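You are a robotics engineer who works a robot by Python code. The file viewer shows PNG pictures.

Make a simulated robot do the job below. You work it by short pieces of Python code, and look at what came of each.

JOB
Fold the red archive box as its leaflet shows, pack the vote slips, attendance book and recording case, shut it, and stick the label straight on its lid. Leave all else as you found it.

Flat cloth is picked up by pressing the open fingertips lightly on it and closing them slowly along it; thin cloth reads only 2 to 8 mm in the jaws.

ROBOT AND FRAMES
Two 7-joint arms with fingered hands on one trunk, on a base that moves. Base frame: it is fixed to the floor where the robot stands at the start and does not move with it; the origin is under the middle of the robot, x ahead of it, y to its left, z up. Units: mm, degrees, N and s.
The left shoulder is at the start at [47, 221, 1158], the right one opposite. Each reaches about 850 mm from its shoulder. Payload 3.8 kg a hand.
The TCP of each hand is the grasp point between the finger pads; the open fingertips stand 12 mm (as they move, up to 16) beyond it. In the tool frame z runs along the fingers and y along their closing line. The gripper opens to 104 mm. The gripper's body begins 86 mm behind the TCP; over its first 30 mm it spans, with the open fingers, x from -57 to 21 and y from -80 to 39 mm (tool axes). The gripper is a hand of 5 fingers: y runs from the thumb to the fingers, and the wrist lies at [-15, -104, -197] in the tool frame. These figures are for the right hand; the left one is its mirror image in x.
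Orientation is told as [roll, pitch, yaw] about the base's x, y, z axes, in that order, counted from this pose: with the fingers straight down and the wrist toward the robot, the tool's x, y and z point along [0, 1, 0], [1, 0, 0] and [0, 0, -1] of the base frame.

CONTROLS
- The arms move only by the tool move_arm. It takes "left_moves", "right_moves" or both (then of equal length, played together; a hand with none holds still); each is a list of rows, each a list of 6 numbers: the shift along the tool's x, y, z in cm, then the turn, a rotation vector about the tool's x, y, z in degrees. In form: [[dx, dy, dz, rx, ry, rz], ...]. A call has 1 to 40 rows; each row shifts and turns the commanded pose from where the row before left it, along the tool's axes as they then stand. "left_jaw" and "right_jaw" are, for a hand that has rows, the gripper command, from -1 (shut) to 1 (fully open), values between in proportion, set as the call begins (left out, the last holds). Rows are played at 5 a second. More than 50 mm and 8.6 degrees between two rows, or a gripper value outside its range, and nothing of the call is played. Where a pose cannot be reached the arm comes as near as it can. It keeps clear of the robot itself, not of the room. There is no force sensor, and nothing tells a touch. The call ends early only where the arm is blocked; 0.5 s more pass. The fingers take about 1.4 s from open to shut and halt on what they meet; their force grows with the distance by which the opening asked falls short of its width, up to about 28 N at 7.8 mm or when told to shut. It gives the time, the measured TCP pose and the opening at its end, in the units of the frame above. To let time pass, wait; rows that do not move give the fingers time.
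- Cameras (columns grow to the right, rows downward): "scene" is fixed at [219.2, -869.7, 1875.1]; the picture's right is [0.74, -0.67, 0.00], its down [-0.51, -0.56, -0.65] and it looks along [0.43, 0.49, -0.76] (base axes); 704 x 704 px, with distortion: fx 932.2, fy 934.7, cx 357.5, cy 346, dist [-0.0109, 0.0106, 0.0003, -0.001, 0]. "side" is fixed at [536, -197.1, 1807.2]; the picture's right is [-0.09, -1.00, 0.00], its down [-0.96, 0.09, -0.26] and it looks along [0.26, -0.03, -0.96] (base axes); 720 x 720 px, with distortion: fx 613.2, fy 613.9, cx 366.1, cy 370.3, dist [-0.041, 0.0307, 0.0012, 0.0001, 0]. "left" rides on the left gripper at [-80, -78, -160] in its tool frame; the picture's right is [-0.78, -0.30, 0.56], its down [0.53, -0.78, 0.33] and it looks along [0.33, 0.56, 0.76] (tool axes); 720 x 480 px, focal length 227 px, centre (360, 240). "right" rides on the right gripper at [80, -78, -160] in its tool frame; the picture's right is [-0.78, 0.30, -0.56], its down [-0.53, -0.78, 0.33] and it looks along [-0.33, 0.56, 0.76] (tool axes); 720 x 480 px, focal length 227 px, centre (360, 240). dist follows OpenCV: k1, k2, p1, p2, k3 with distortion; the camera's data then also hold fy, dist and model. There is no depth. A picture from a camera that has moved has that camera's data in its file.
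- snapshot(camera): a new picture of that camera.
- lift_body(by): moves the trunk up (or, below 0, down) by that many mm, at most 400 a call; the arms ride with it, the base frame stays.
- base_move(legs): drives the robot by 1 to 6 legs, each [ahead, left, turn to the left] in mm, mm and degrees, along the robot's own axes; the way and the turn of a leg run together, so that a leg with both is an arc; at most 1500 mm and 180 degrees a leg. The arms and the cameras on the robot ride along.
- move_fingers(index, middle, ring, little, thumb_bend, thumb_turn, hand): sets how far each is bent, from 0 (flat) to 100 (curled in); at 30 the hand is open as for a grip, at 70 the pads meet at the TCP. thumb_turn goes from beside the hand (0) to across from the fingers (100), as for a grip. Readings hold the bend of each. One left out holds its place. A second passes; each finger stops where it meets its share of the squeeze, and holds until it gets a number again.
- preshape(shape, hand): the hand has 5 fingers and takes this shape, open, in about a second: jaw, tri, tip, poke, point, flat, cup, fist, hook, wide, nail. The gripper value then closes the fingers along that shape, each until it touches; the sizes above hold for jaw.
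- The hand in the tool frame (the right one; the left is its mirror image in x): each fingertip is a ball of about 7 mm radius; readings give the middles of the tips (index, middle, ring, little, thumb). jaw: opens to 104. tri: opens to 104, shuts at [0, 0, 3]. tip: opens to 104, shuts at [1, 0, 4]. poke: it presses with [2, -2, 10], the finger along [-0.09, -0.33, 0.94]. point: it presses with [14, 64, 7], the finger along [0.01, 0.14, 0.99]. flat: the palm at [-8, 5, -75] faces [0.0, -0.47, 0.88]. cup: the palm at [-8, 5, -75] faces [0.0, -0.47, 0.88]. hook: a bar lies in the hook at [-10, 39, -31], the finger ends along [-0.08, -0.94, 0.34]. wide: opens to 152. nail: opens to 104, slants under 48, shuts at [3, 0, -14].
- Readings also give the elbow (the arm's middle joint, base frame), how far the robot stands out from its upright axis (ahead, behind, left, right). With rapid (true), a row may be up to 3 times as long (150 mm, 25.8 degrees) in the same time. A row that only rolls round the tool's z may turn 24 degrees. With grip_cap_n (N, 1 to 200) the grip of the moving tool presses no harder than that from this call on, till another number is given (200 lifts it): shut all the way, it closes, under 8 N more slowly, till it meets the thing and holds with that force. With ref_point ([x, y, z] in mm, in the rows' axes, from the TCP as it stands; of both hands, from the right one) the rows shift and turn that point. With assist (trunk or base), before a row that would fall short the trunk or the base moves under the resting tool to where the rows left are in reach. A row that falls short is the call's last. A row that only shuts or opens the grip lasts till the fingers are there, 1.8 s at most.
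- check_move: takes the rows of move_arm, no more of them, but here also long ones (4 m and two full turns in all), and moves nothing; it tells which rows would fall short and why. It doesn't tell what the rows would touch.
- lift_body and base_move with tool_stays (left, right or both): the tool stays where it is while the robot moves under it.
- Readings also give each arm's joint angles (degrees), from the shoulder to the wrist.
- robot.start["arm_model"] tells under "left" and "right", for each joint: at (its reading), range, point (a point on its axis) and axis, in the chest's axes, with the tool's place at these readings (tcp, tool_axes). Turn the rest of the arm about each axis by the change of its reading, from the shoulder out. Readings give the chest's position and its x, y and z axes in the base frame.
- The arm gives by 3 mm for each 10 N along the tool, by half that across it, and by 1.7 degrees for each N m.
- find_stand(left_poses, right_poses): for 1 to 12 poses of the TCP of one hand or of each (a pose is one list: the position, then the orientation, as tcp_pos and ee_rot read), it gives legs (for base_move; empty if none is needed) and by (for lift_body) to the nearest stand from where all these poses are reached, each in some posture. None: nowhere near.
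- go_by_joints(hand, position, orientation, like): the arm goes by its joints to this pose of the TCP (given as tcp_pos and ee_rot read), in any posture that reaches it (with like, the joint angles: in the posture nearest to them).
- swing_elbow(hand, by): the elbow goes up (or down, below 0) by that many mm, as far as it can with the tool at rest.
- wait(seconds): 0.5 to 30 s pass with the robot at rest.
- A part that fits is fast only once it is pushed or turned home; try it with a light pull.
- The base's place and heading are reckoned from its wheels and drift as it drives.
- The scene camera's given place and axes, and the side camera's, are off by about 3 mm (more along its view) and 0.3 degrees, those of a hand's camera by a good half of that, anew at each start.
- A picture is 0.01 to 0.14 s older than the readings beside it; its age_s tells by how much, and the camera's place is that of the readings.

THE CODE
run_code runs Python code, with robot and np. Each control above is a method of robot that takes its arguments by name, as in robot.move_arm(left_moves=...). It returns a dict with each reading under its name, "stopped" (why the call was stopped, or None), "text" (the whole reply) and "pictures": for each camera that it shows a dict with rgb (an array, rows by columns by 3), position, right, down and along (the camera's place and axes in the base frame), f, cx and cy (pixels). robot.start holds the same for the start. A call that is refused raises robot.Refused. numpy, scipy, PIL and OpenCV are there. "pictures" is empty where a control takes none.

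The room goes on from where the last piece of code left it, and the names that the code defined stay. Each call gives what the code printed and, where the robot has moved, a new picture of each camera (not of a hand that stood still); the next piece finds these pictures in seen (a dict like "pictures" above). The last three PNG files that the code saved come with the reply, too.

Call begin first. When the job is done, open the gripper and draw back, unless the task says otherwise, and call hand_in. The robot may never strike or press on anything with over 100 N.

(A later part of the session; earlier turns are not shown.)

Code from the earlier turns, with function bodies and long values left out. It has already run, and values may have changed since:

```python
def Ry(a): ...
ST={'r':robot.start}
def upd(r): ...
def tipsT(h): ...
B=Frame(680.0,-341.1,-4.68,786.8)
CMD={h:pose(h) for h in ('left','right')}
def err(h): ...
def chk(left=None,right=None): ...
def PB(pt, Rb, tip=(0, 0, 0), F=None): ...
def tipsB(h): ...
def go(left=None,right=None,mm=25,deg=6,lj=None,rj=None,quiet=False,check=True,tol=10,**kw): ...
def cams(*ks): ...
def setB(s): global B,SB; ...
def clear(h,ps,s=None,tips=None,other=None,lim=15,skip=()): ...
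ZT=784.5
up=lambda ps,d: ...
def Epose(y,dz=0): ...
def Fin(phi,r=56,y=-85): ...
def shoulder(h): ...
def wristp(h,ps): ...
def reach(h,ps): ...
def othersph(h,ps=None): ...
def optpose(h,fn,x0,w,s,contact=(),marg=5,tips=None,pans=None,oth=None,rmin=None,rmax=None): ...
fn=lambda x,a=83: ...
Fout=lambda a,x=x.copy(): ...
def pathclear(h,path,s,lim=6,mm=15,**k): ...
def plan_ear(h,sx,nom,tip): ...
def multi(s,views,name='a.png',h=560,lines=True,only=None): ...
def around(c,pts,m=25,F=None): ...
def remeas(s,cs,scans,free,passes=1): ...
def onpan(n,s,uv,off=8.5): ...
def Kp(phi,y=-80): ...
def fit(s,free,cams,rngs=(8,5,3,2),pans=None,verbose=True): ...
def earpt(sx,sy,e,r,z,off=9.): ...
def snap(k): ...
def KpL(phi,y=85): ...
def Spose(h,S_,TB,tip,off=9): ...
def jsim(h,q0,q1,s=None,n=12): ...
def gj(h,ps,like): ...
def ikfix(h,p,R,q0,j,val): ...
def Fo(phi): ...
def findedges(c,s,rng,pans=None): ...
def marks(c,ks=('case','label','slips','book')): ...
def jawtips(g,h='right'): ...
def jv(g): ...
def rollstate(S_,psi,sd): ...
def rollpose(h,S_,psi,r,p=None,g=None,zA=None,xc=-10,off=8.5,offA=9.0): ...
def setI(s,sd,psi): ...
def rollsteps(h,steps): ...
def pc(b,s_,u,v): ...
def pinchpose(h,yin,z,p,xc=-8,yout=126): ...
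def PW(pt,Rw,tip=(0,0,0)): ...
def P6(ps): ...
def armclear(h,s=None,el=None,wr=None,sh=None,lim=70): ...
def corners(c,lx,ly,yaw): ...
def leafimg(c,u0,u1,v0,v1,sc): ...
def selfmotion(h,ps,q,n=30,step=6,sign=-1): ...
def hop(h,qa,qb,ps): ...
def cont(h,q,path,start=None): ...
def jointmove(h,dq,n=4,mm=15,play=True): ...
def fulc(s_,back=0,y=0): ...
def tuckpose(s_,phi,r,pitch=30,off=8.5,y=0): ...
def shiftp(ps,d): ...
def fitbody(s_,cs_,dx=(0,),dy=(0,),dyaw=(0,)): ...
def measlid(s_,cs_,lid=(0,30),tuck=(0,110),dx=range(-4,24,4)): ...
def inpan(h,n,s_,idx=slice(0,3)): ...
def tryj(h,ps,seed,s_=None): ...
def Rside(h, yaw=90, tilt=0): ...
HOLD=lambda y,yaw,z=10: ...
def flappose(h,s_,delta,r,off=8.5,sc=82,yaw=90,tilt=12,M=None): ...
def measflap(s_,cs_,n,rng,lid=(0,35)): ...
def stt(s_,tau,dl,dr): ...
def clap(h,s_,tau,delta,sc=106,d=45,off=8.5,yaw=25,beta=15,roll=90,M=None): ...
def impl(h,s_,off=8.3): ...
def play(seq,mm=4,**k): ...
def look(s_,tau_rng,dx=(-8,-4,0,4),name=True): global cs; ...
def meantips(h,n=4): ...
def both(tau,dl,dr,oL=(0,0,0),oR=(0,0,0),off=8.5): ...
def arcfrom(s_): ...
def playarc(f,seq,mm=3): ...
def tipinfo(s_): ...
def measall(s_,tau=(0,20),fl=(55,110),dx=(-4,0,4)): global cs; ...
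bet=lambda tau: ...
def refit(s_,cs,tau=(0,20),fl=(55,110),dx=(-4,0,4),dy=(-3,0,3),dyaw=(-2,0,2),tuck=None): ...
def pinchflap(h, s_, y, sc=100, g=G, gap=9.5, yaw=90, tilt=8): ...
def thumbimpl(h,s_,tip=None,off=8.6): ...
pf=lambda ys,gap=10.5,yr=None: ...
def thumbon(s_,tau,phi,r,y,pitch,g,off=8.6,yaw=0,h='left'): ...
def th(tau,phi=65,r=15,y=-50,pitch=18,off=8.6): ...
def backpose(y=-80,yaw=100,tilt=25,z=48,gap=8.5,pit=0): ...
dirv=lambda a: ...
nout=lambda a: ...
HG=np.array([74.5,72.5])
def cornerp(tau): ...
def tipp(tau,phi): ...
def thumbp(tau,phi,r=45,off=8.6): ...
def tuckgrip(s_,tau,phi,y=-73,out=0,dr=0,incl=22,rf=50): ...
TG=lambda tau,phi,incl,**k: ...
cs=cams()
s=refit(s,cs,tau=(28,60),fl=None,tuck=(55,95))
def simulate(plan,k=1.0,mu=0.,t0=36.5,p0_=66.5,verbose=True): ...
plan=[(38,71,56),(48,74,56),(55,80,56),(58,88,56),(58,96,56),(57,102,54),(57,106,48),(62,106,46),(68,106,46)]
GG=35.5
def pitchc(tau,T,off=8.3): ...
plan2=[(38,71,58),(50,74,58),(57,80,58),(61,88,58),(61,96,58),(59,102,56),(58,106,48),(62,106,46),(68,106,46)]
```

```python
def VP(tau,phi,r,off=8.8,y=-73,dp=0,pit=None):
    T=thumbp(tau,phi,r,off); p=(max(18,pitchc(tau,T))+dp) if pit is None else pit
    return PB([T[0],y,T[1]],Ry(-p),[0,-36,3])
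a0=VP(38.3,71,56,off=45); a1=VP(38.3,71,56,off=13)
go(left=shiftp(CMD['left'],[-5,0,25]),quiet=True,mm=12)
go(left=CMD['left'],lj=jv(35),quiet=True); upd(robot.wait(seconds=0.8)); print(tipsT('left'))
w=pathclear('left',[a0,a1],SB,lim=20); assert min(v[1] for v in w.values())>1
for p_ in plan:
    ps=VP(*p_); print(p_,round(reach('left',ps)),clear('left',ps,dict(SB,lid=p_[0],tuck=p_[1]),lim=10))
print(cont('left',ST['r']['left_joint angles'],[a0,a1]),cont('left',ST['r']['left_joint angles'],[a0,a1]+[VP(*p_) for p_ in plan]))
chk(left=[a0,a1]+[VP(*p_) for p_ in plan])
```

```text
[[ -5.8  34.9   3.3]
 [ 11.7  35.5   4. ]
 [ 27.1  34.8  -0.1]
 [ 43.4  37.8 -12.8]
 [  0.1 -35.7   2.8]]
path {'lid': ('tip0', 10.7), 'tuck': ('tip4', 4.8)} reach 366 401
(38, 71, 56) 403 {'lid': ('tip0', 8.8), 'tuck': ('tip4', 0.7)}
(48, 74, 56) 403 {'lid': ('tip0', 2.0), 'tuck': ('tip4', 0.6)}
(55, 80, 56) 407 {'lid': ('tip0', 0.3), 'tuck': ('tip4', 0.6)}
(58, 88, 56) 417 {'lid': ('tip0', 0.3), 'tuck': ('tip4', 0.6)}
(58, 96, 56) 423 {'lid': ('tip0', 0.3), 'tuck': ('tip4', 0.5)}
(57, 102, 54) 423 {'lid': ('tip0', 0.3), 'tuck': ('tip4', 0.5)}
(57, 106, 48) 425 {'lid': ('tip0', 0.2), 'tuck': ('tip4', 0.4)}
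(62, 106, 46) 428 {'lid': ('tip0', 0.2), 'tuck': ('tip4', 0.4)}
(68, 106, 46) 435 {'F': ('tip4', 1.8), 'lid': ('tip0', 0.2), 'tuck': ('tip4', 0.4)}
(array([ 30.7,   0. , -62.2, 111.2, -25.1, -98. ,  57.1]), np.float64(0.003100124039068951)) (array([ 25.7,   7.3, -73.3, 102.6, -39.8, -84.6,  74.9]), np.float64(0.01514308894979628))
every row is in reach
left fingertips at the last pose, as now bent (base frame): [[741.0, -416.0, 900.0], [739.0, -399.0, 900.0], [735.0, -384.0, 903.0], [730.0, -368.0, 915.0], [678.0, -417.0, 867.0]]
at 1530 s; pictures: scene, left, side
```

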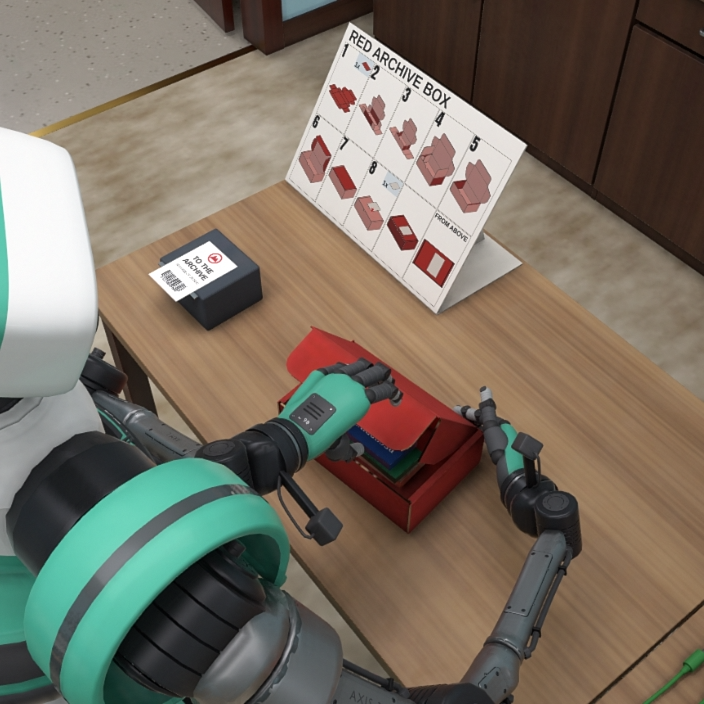

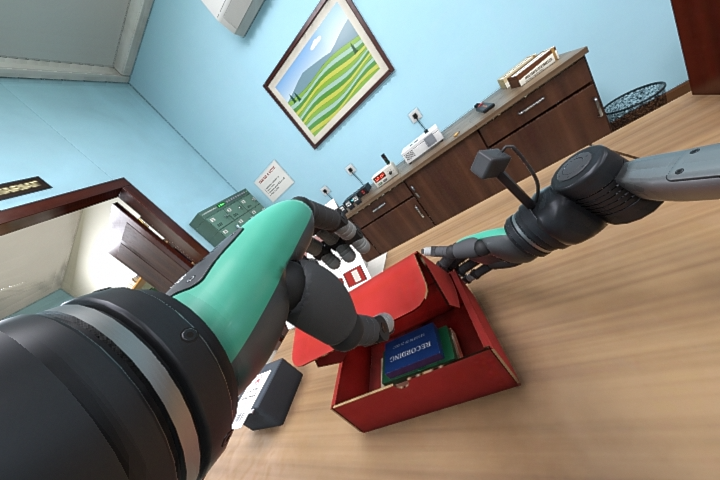

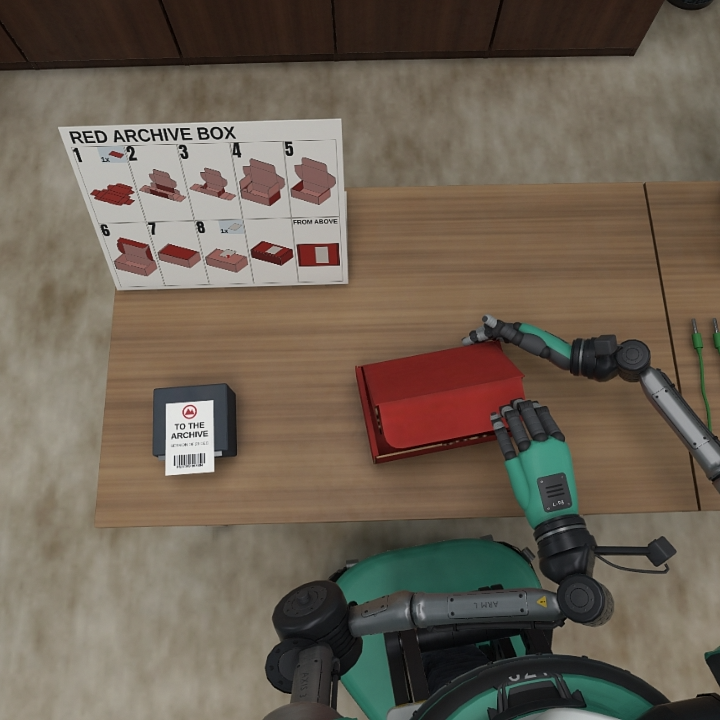

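```python
go(left=a0,mm=12,quiet=True); go(left=a1,mm=8,quiet=True)
go(left=[VP(38.3,71,55),VP(48,74,55),VP(55,81,55),VP(57,86,55)],mm=5,deg=3)
cs=cams(); s=refit(s,cs,tau=(45,72),fl=None,tuck=(65,100))
print(inpan('left','tuck',s,slice(4,5))-[294,0,0],inpan('left','lid',s,slice(0,3))-[147,0,0],tipp(s['lid'],s['tuck']))
```

```text
left tcp(box) [-60.8 -73.3 132.3] err [-2.  -0.3 -1.6] [-0.2  0.1  0. ] q [ 26   7 -74 108 -39 -90  72]
lid [(59, 152), (58, 149), (60, 145), (61, 137), (62, 130)]
tuck [(83, 21), (81, 20), (80, 20), (84, 16), (86, 15)]
{'x': 746.9, 'y': -335.8, 'yaw': 6.2, 'lid': 60.1, 'tuck': 80.9} med 0.5 n 377
[[ 44.6 -73.7  -6.8]] [[129.9 -79.7  -7.2]
 [129.2 -62.9  -6.3]
 [133.  -46.3  -5. ]] [-94.5  94.6]
at 1537 s; pictures: scene, left, side, a.png, b.png
```

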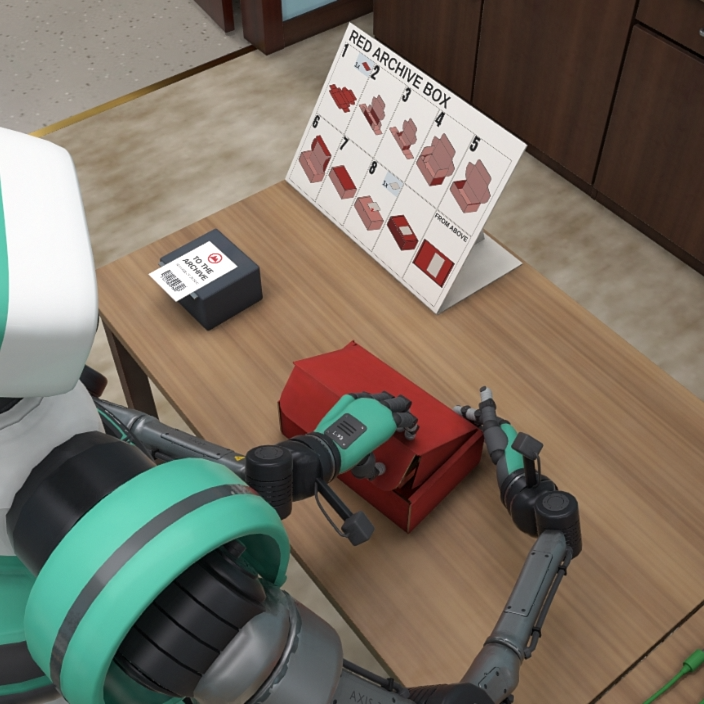

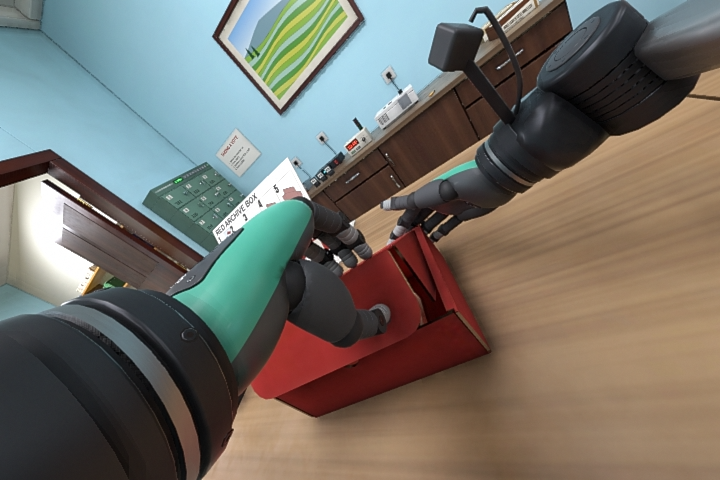

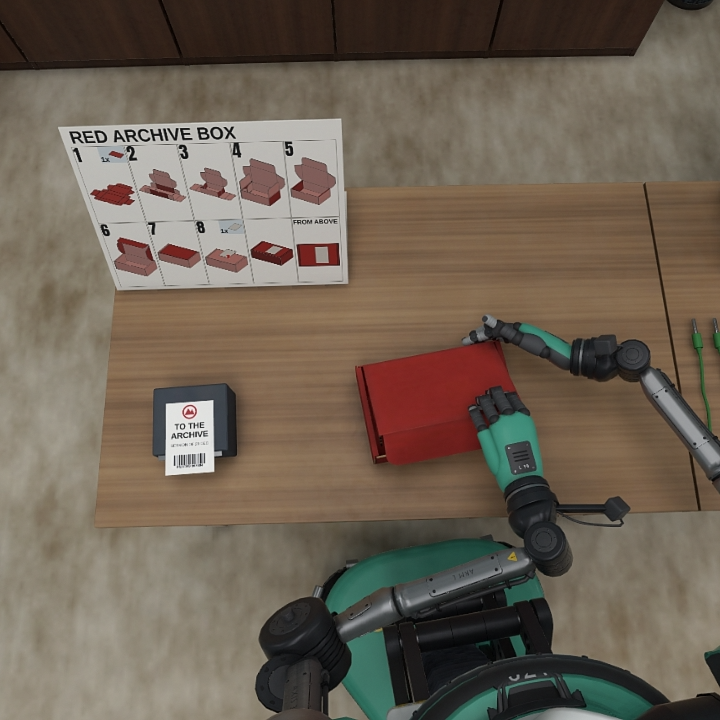

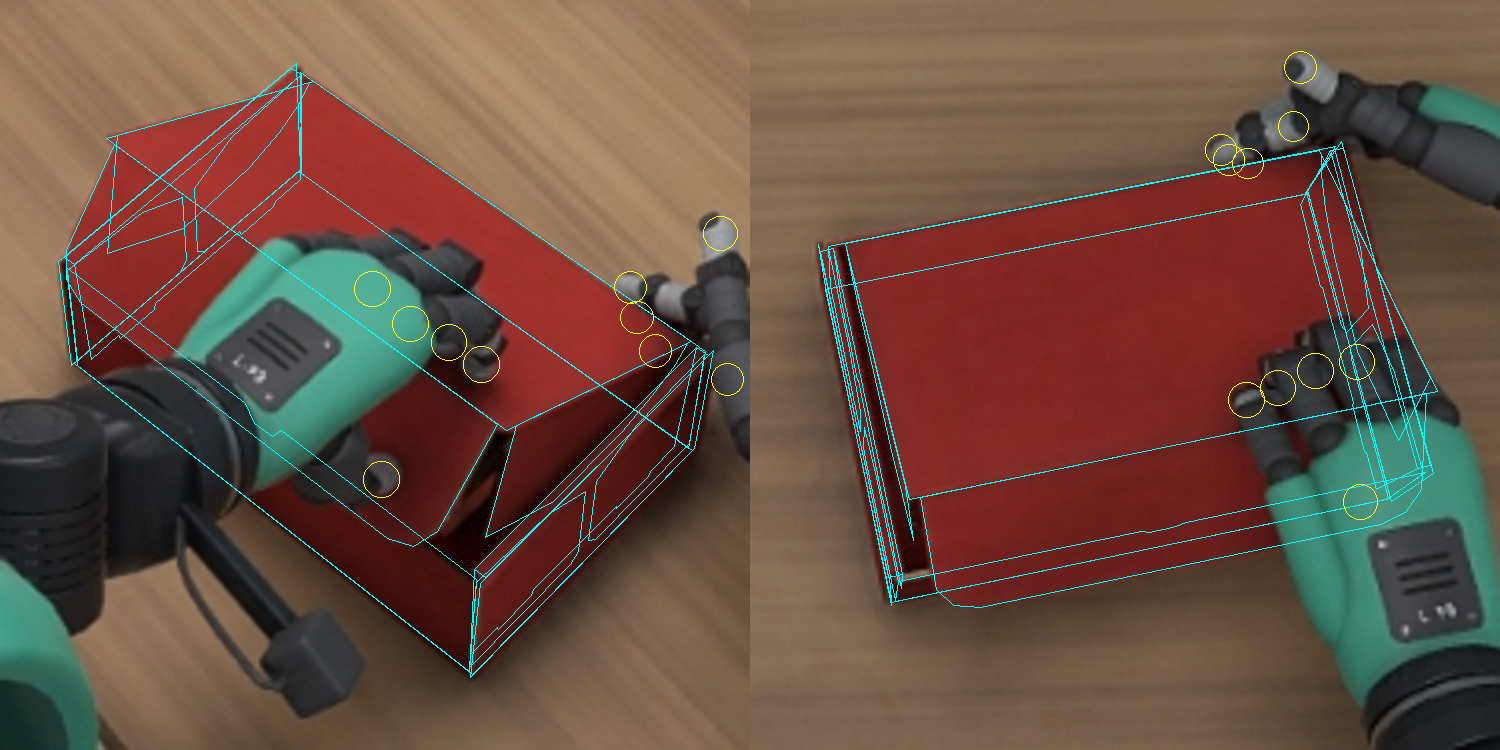

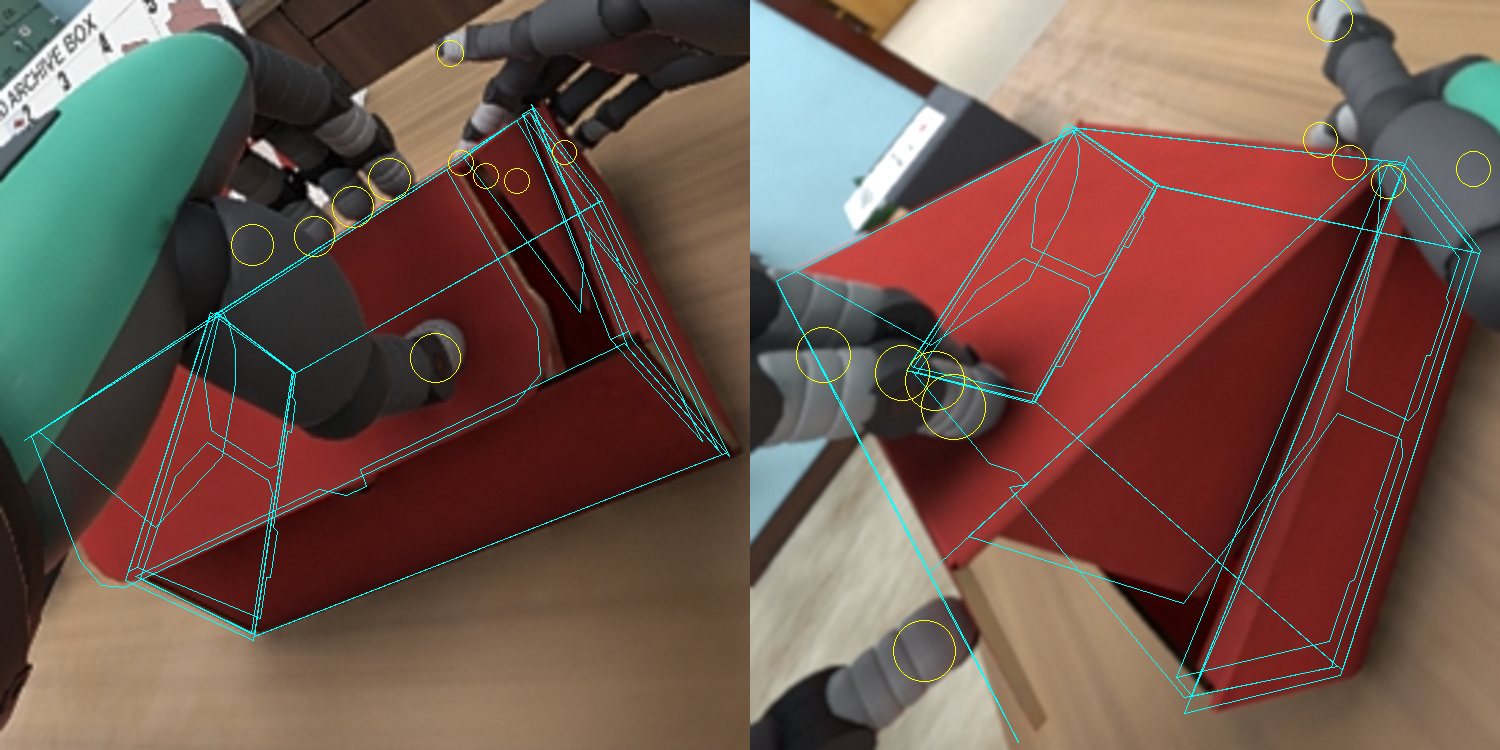

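```python
go(left=[VP(57,90,56,off=7,dp=4),VP(57,98,56,off=6.5,dp=4),VP(56.5,105,54,off=6,dp=4)],mm=4,deg=3)
cs=cams(); s=refit(s,cs,tau=(45,72),fl=None,tuck=(80,115))
print(inpan('left','tuck',s,slice(4,5))-[294,0,0],inpan('left','lid',s,slice(0,3))-[147,0,0],tipp(s['lid'],s['tuck']),tipsB('left')[4],err('right'))
```

```text
left tcp(box) [-44.3 -72.4 124.8] err [-2.6  0.6 -0.8] [-0.2  0.1  0. ] q [ 28   8 -74 105 -41 -87  75]
lid [(60, 145), (61, 144), (62, 141), (63, 124), (59, 123)]
tuck [(90, 18), (92, 18), (89, 17), (95, 16), (93, 13)]
{'x': 748.3, 'y': -335.2, 'yaw': 6.3, 'lid': 62.0, 'tuck': 92.5} med 0.57 n 383
[[ 43.9 -72.5  -3.2]] [[110.5 -79.2 -17.2]
 [110.6 -62.1 -17.2]
 [113.1 -46.  -19.3]] [-83.7  81.9] [-74.4 -72.2 103.2] (array([ 1.5,  0.8, -0.4]), array([ 0. , -0. , -0.1]))
at 1540 s; pictures: scene, left, side, a.png, b.png
```

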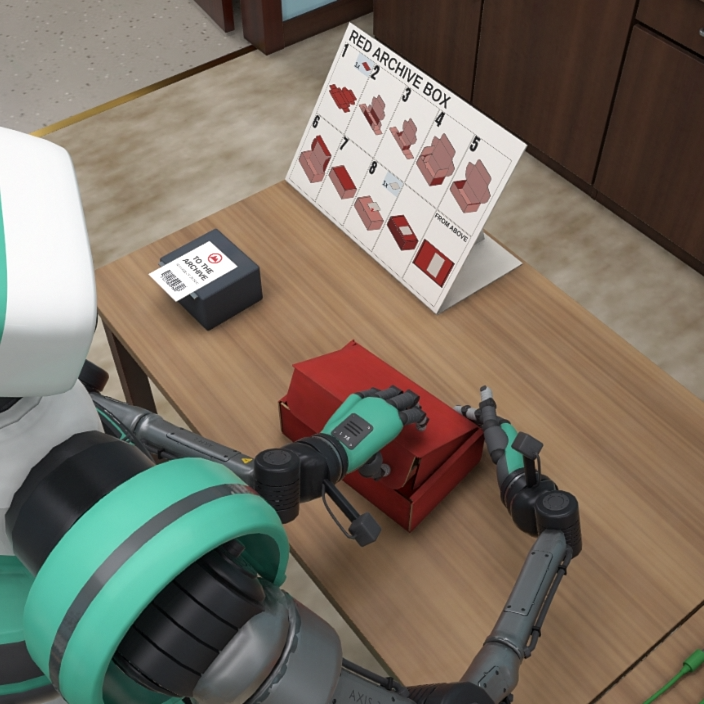

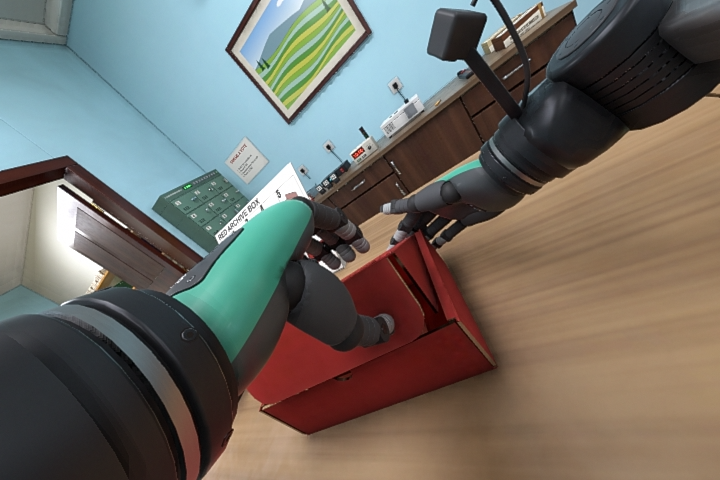

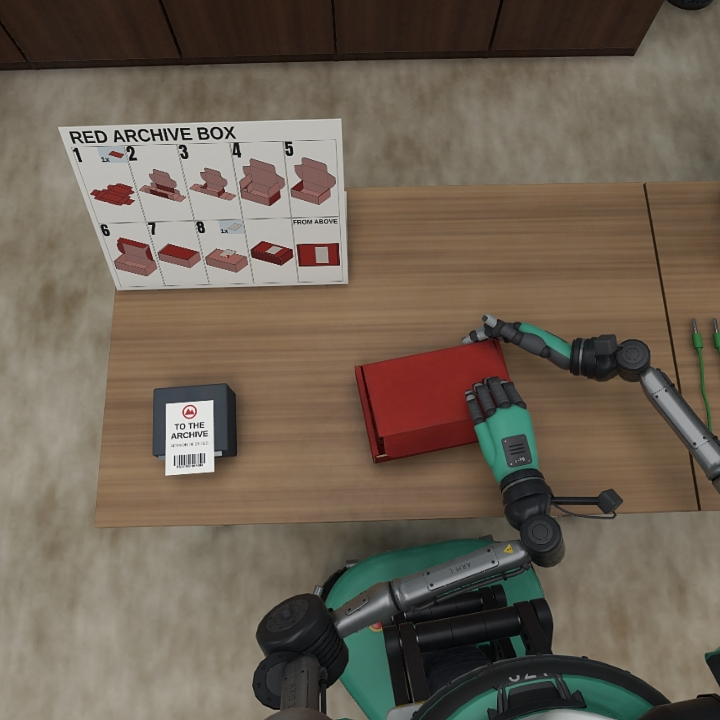

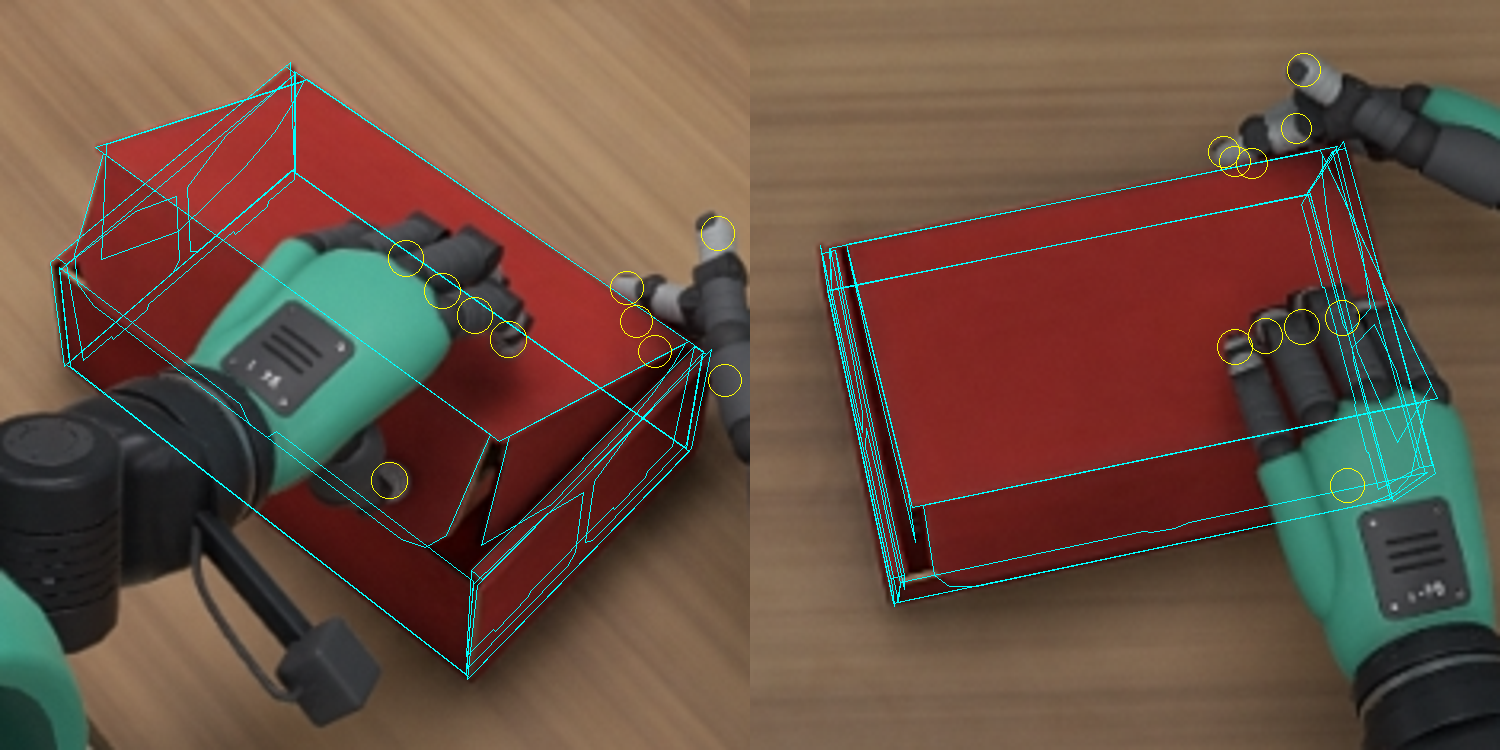

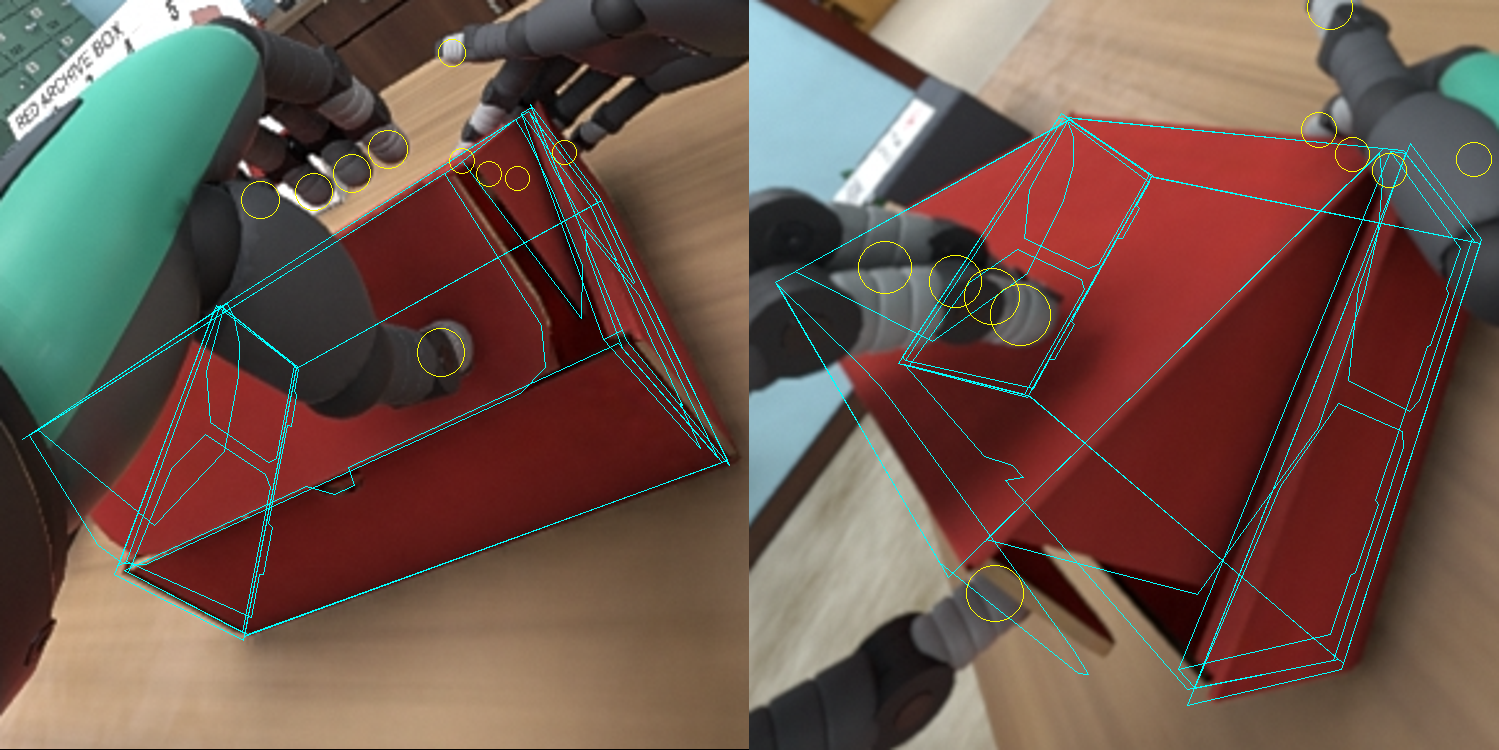

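```python
def TP(T,pit,y=-73): return PB([T[0],y,T[1]],Ry(-pit),[0,-36,3])
Tc=B.l(CMD['left'][0]+CMD['left'][1]@np.array([0,-36,3.]))[[0,2]]; print(Tc,pitchc(56.5,Tc)+4)
dxb=B.l(np.array([s['x'],s['y'],ZT]))[0]; print(dxb)
T1=Tc+[9,1]; p1=pitchc(59,T1+[-3.5-dxb,-1]); print(T1,p1)
go(left=TP(T1,p1),mm=3,deg=2)
cs=cams(); s=refit(s,cs,tau=(45,72),fl=None,tuck=(85,120))
print(inpan('left','tuck',s,slice(4,5))-[294,0,0],inpan('left','lid',s,slice(0,3))-[147,0,0],tipp(s['lid'],s['tuck']),tipsB('left')[4],err('right'))
```

```text
[-70.9 104.3] 31.35867842768931
2.317147267463085
[-61.9 105.3] 18.847237134960537
left tcp(box) [-32.1 -73.3 119.9] err [-3.2 -0.3  0.1] [0.2 0.3 0.2] q [ 28   4 -66 104 -26 -88  66]
lid [(59, 133), (60, 133), (58, 129), (61, 125), (62, 111)]
tuck [(104, 20), (106, 18), (107, 17), (101, 17), (103, 16)]
{'x': 747.9, 'y': -335.1, 'yaw': 6.5, 'lid': 60.1, 'tuck': 103.1} med 0.59 n 385
[[ 42.3 -73.8  -2.5]] [[ 91.9 -80.1 -10.3]
 [ 92.  -63.  -10.4]
 [ 94.1 -47.  -13. ]] [-72.   82.5] [-65.  -73.6 105.9] (array([ 1.4,  0.6, -1. ]), array([ 0. , -0. , -0.1]))
at 1542 s; pictures: scene, left, side, a.png, b.png
```

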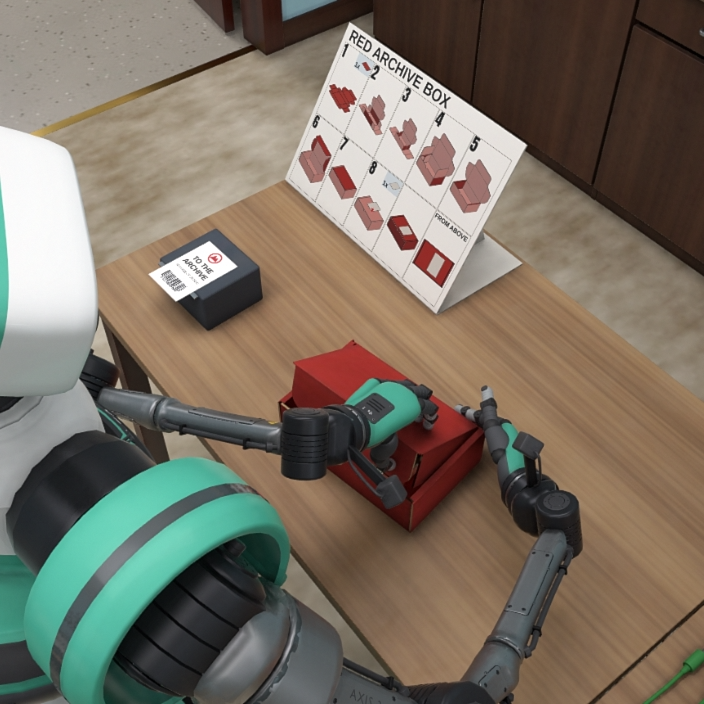

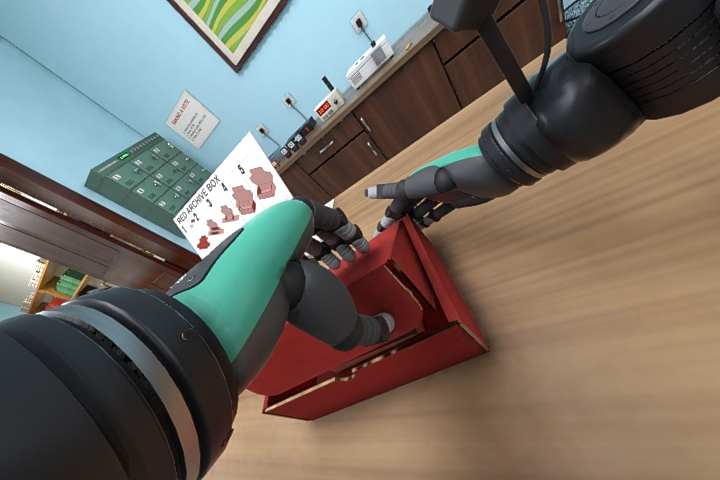

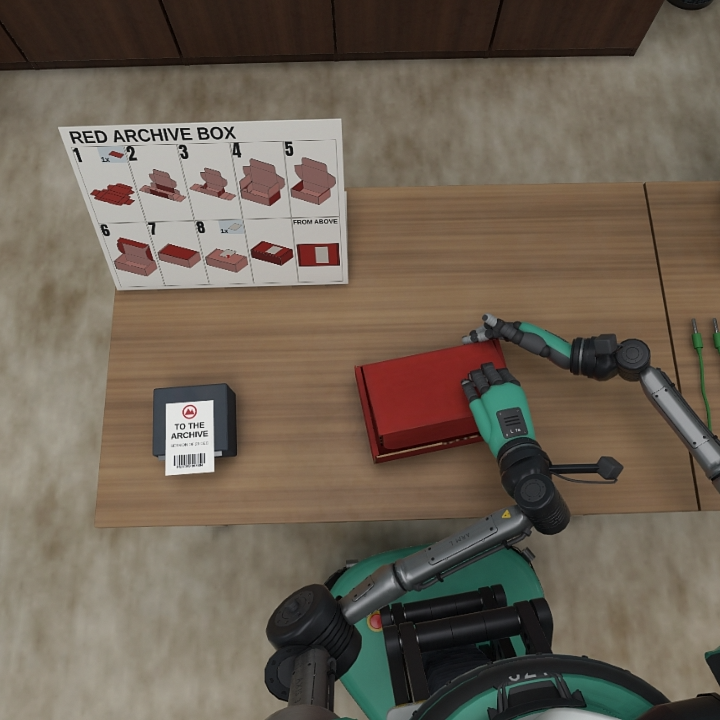

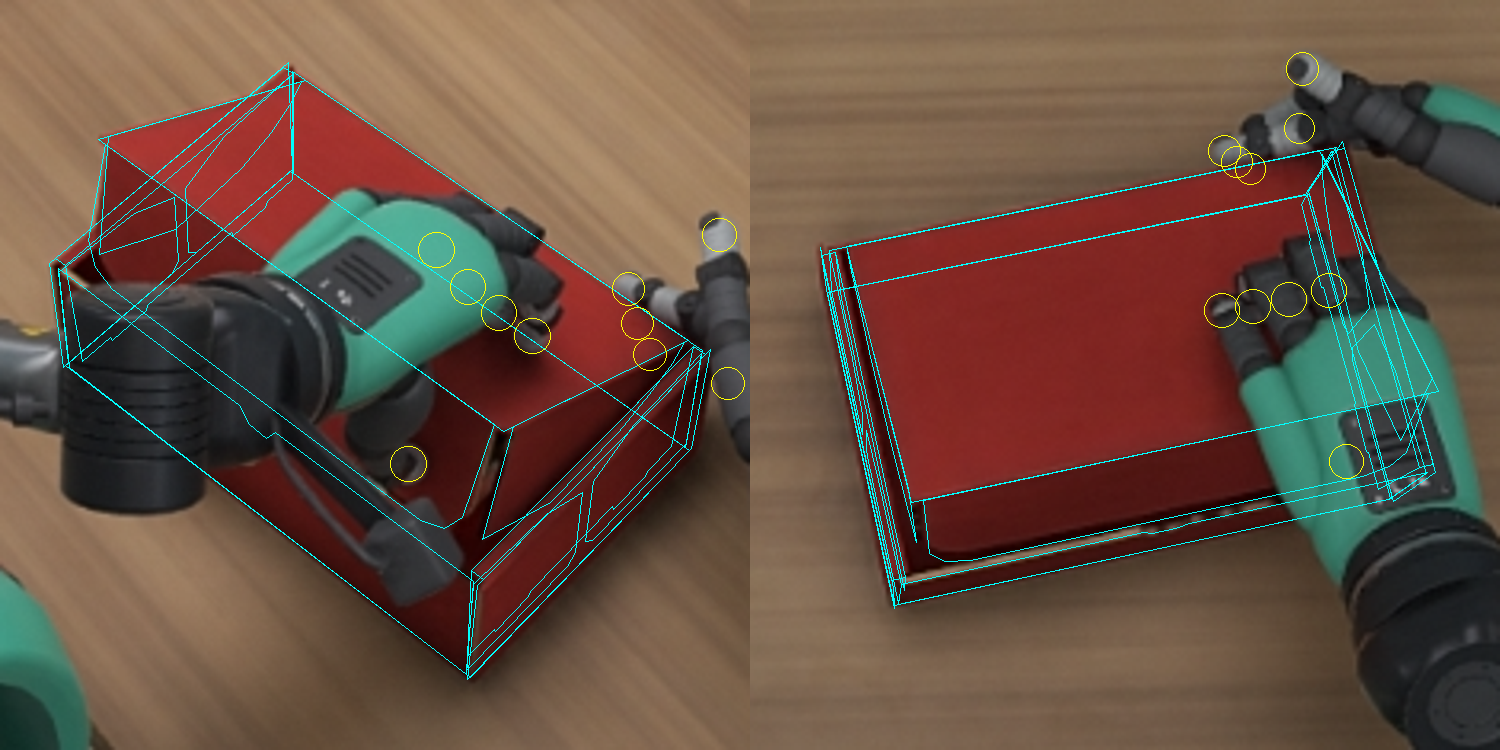

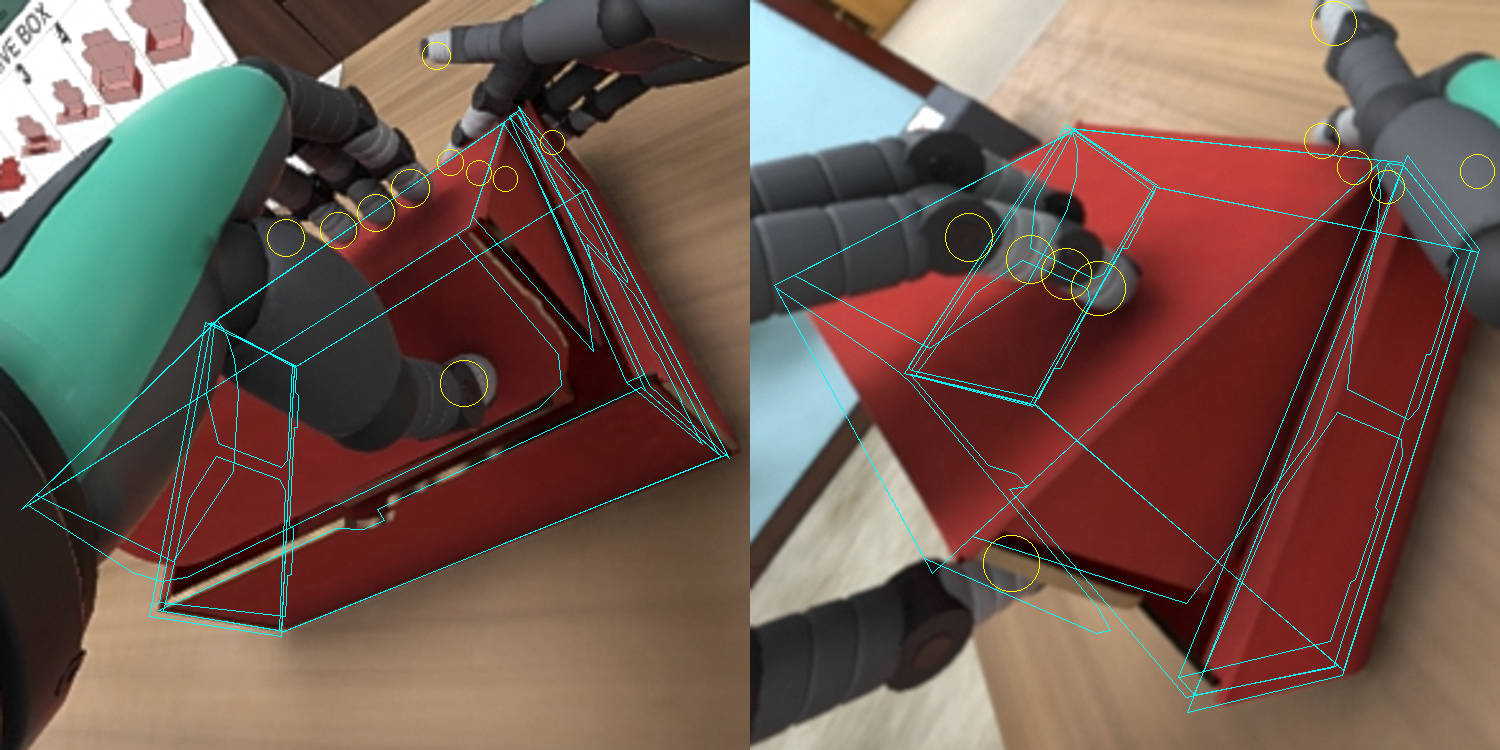

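```python
Hb=HG+[2,0]
def rot(T,d): 
    c,s_=np.cos(np.radians(d)),np.sin(np.radians(d)); v=T-Hb; return Hb+np.array([c*v[0]-s_*v[1],s_*v[0]+c*v[1]])
P=[TP(rot(T1,2),p1-1),TP(rot(T1,4.5),p1+1.5),TP(rot(T1,7),p1+3),TP(rot(T1,7),p1)]
go(left=P,mm=3,deg=2)
cs=cams(); s=refit(s,cs,tau=(55,78),fl=None,tuck=(90,120))
print(inpan('left','tuck',s,slice(4,5))-[294,0,0],inpan('left','lid',s,slice(0,3))-[147,0,0],tipp(s['lid'],s['tuck']),tipsB('left')[4],err('right'))
```

```text
left tcp(box) [-34.6 -74.3 104.5] err [-2.8 -1.3  1.8] [0.1 0.  0.1] q [ 28   5 -68 102 -27 -87  68]
lid [(66, 140), (67, 139), (68, 139), (65, 138), (69, 127)]
tuck [(106, 19), (102, 19), (108, 17), (105, 17), (100, 17)]
{'x': 748.7, 'y': -335.0, 'yaw': 6.8, 'lid': 67.2, 'tuck': 107.7} med 0.61 n 379
[[ 40.2 -74.2  -7.4]] [[ 87.6 -81.2  -6. ]
 [ 86.4 -64.   -6.9]
 [ 89.2 -48.1  -9.1]] [-66.9  63.7] [-68.3 -74.3  90.1] (array([ 0.2,  0.4, -0.7]), array([ 0. , -0. , -0.1]))
at 1544 s; pictures: scene, left, side, a.png, b.png
```

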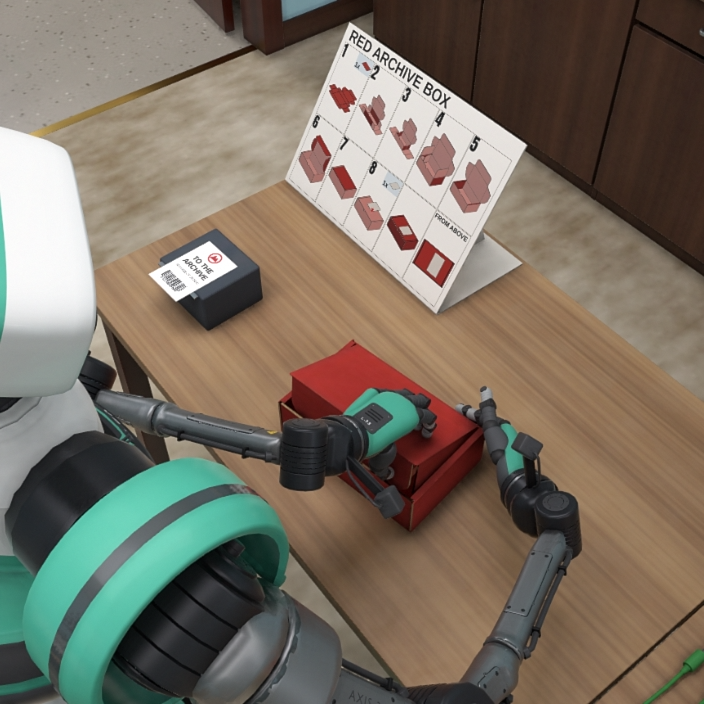

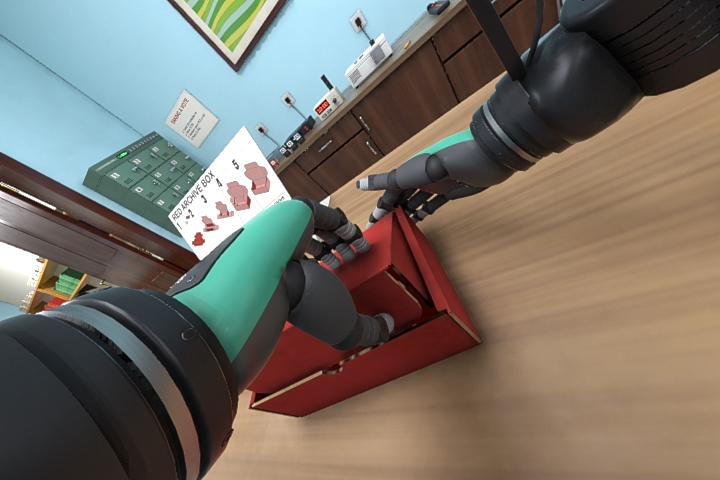

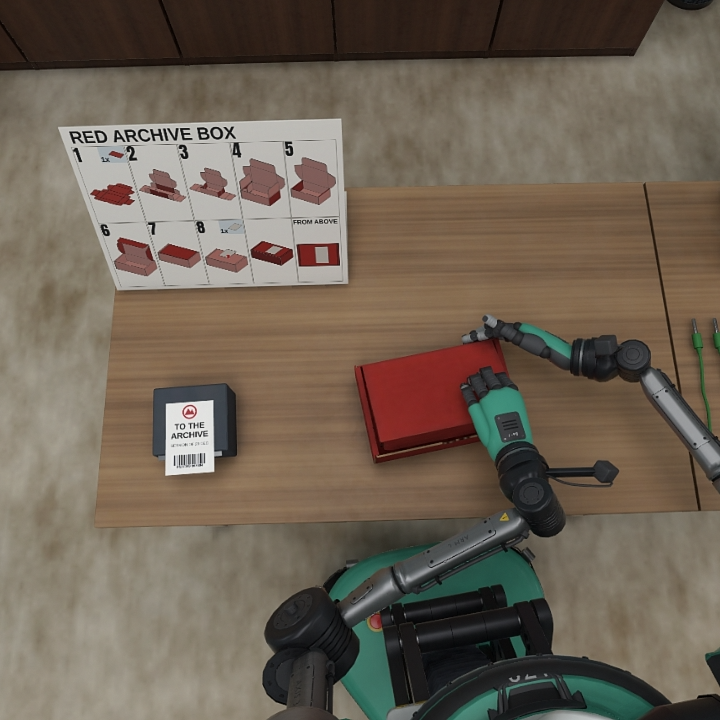

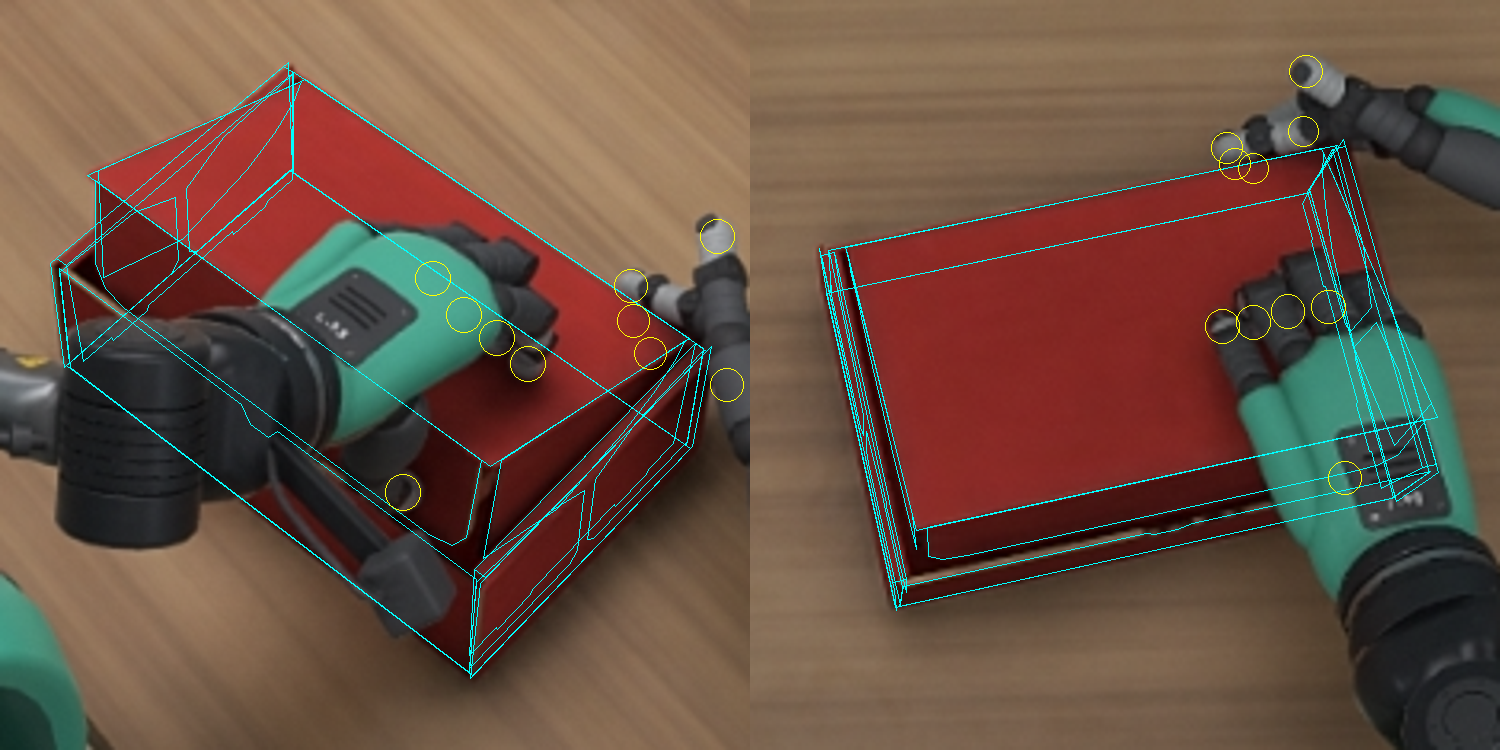

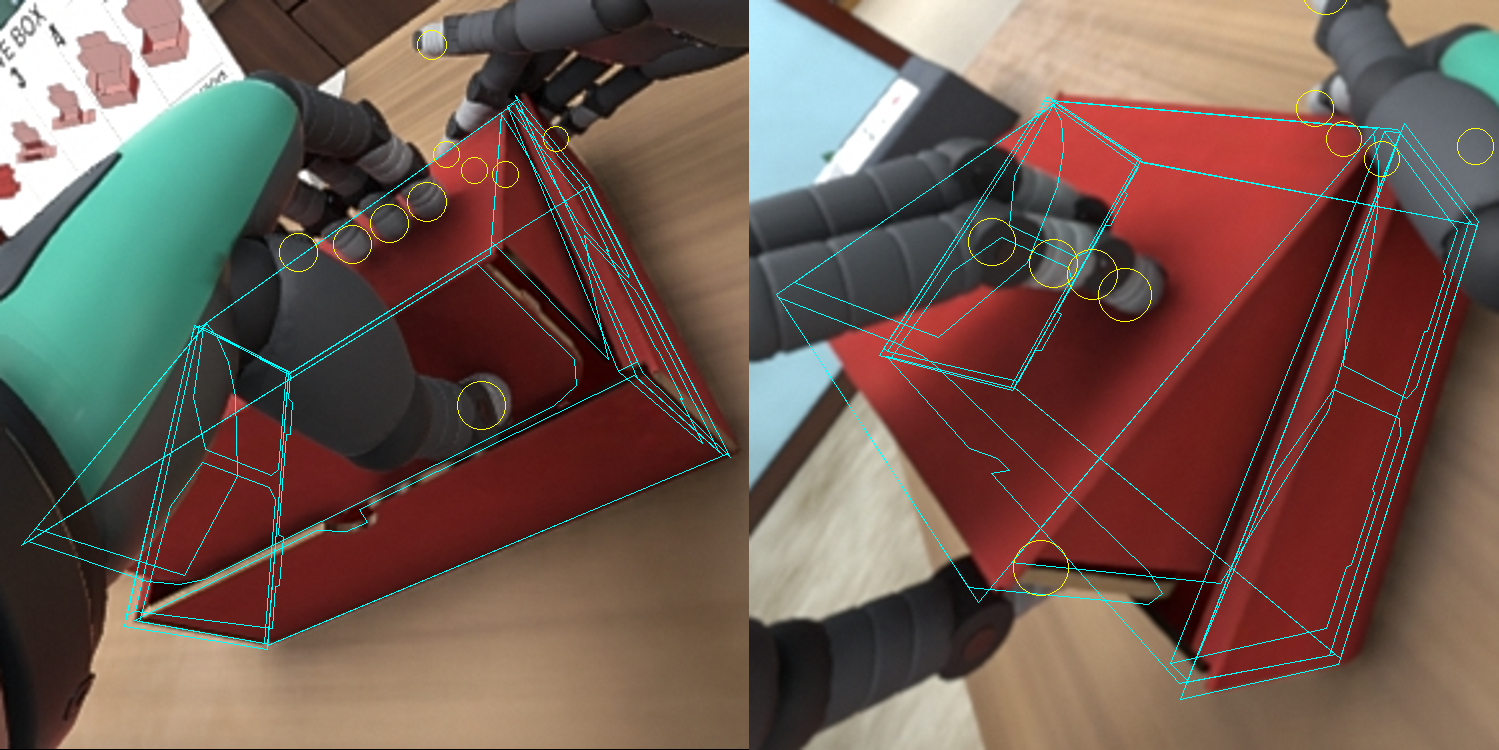

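```python
def FP(tau,s_,pit=18,off=6.5,y=-73):
    Pq=Hb+s_*dirv(tau)+off*nout(tau); return PB([Pq[0],y,Pq[1]],Ry(-pit),[0,35.2,3.6])
Fc=B.l(CMD['left'][0]+CMD['left'][1]@np.array([0,35.2,3.6]))[[0,2]]-Hb
print(Fc@dirv(67.2),Fc@nout(67.2))
P=[FP(68.5,93,18.5,5),FP(70,101,18,5),FP(73,110,18,5),FP(80,116,18,5)]
for p_,t in zip(P,(68.5,70,73,80)): print(clear('left',p_,dict(s,lid=t,tuck=103),lim=14))
go(left=P,mm=3,deg=2)
cs=cams(); s=refit(dict(s,tuck=98),cs,tau=(60,88),fl=None,tuck=(85,110))
print(inpan('left','lid',s,slice(0,3))-[147,0,0],tipp(s['lid'],s['tuck']))
```

```text
82.81584910081564 6.571040088997377
{'F': ('tip4', 8.8), 'lid': ('tip0', -3.9), 'tuck': ('tip4', 3.9)}
{'lid': ('tip0', -3.8), 'tuck': ('tip4', 12.8)}
{'lid': ('tip0', -3.7)}
{'lid': ('tip0', -3.5)}
left tcp(box) [-73.9 -74.4  90.2] err [-2.5 -1.4  0.1] [ 0.1 -0.3  0.2] q [ 25   6 -71 105 -30 -89  71]
lid [(80, 143), (79, 143), (82, 142), (81, 142), (83, 139)]
tuck [(106, 18), (104, 18), (103, 17), (101, 16), (107, 7)]
{'x': 744.1, 'y': -335.2, 'yaw': 5.4, 'lid': 81.2, 'tuck': 99.5} med 0.51 n 404
[[113.5 -82.   -7.6]
 [114.  -66.   -8.7]
 [115.2 -49.  -10.7]] [-70.   29.1]
at 1548 s; pictures: scene, left, side, a.png, b.png
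```

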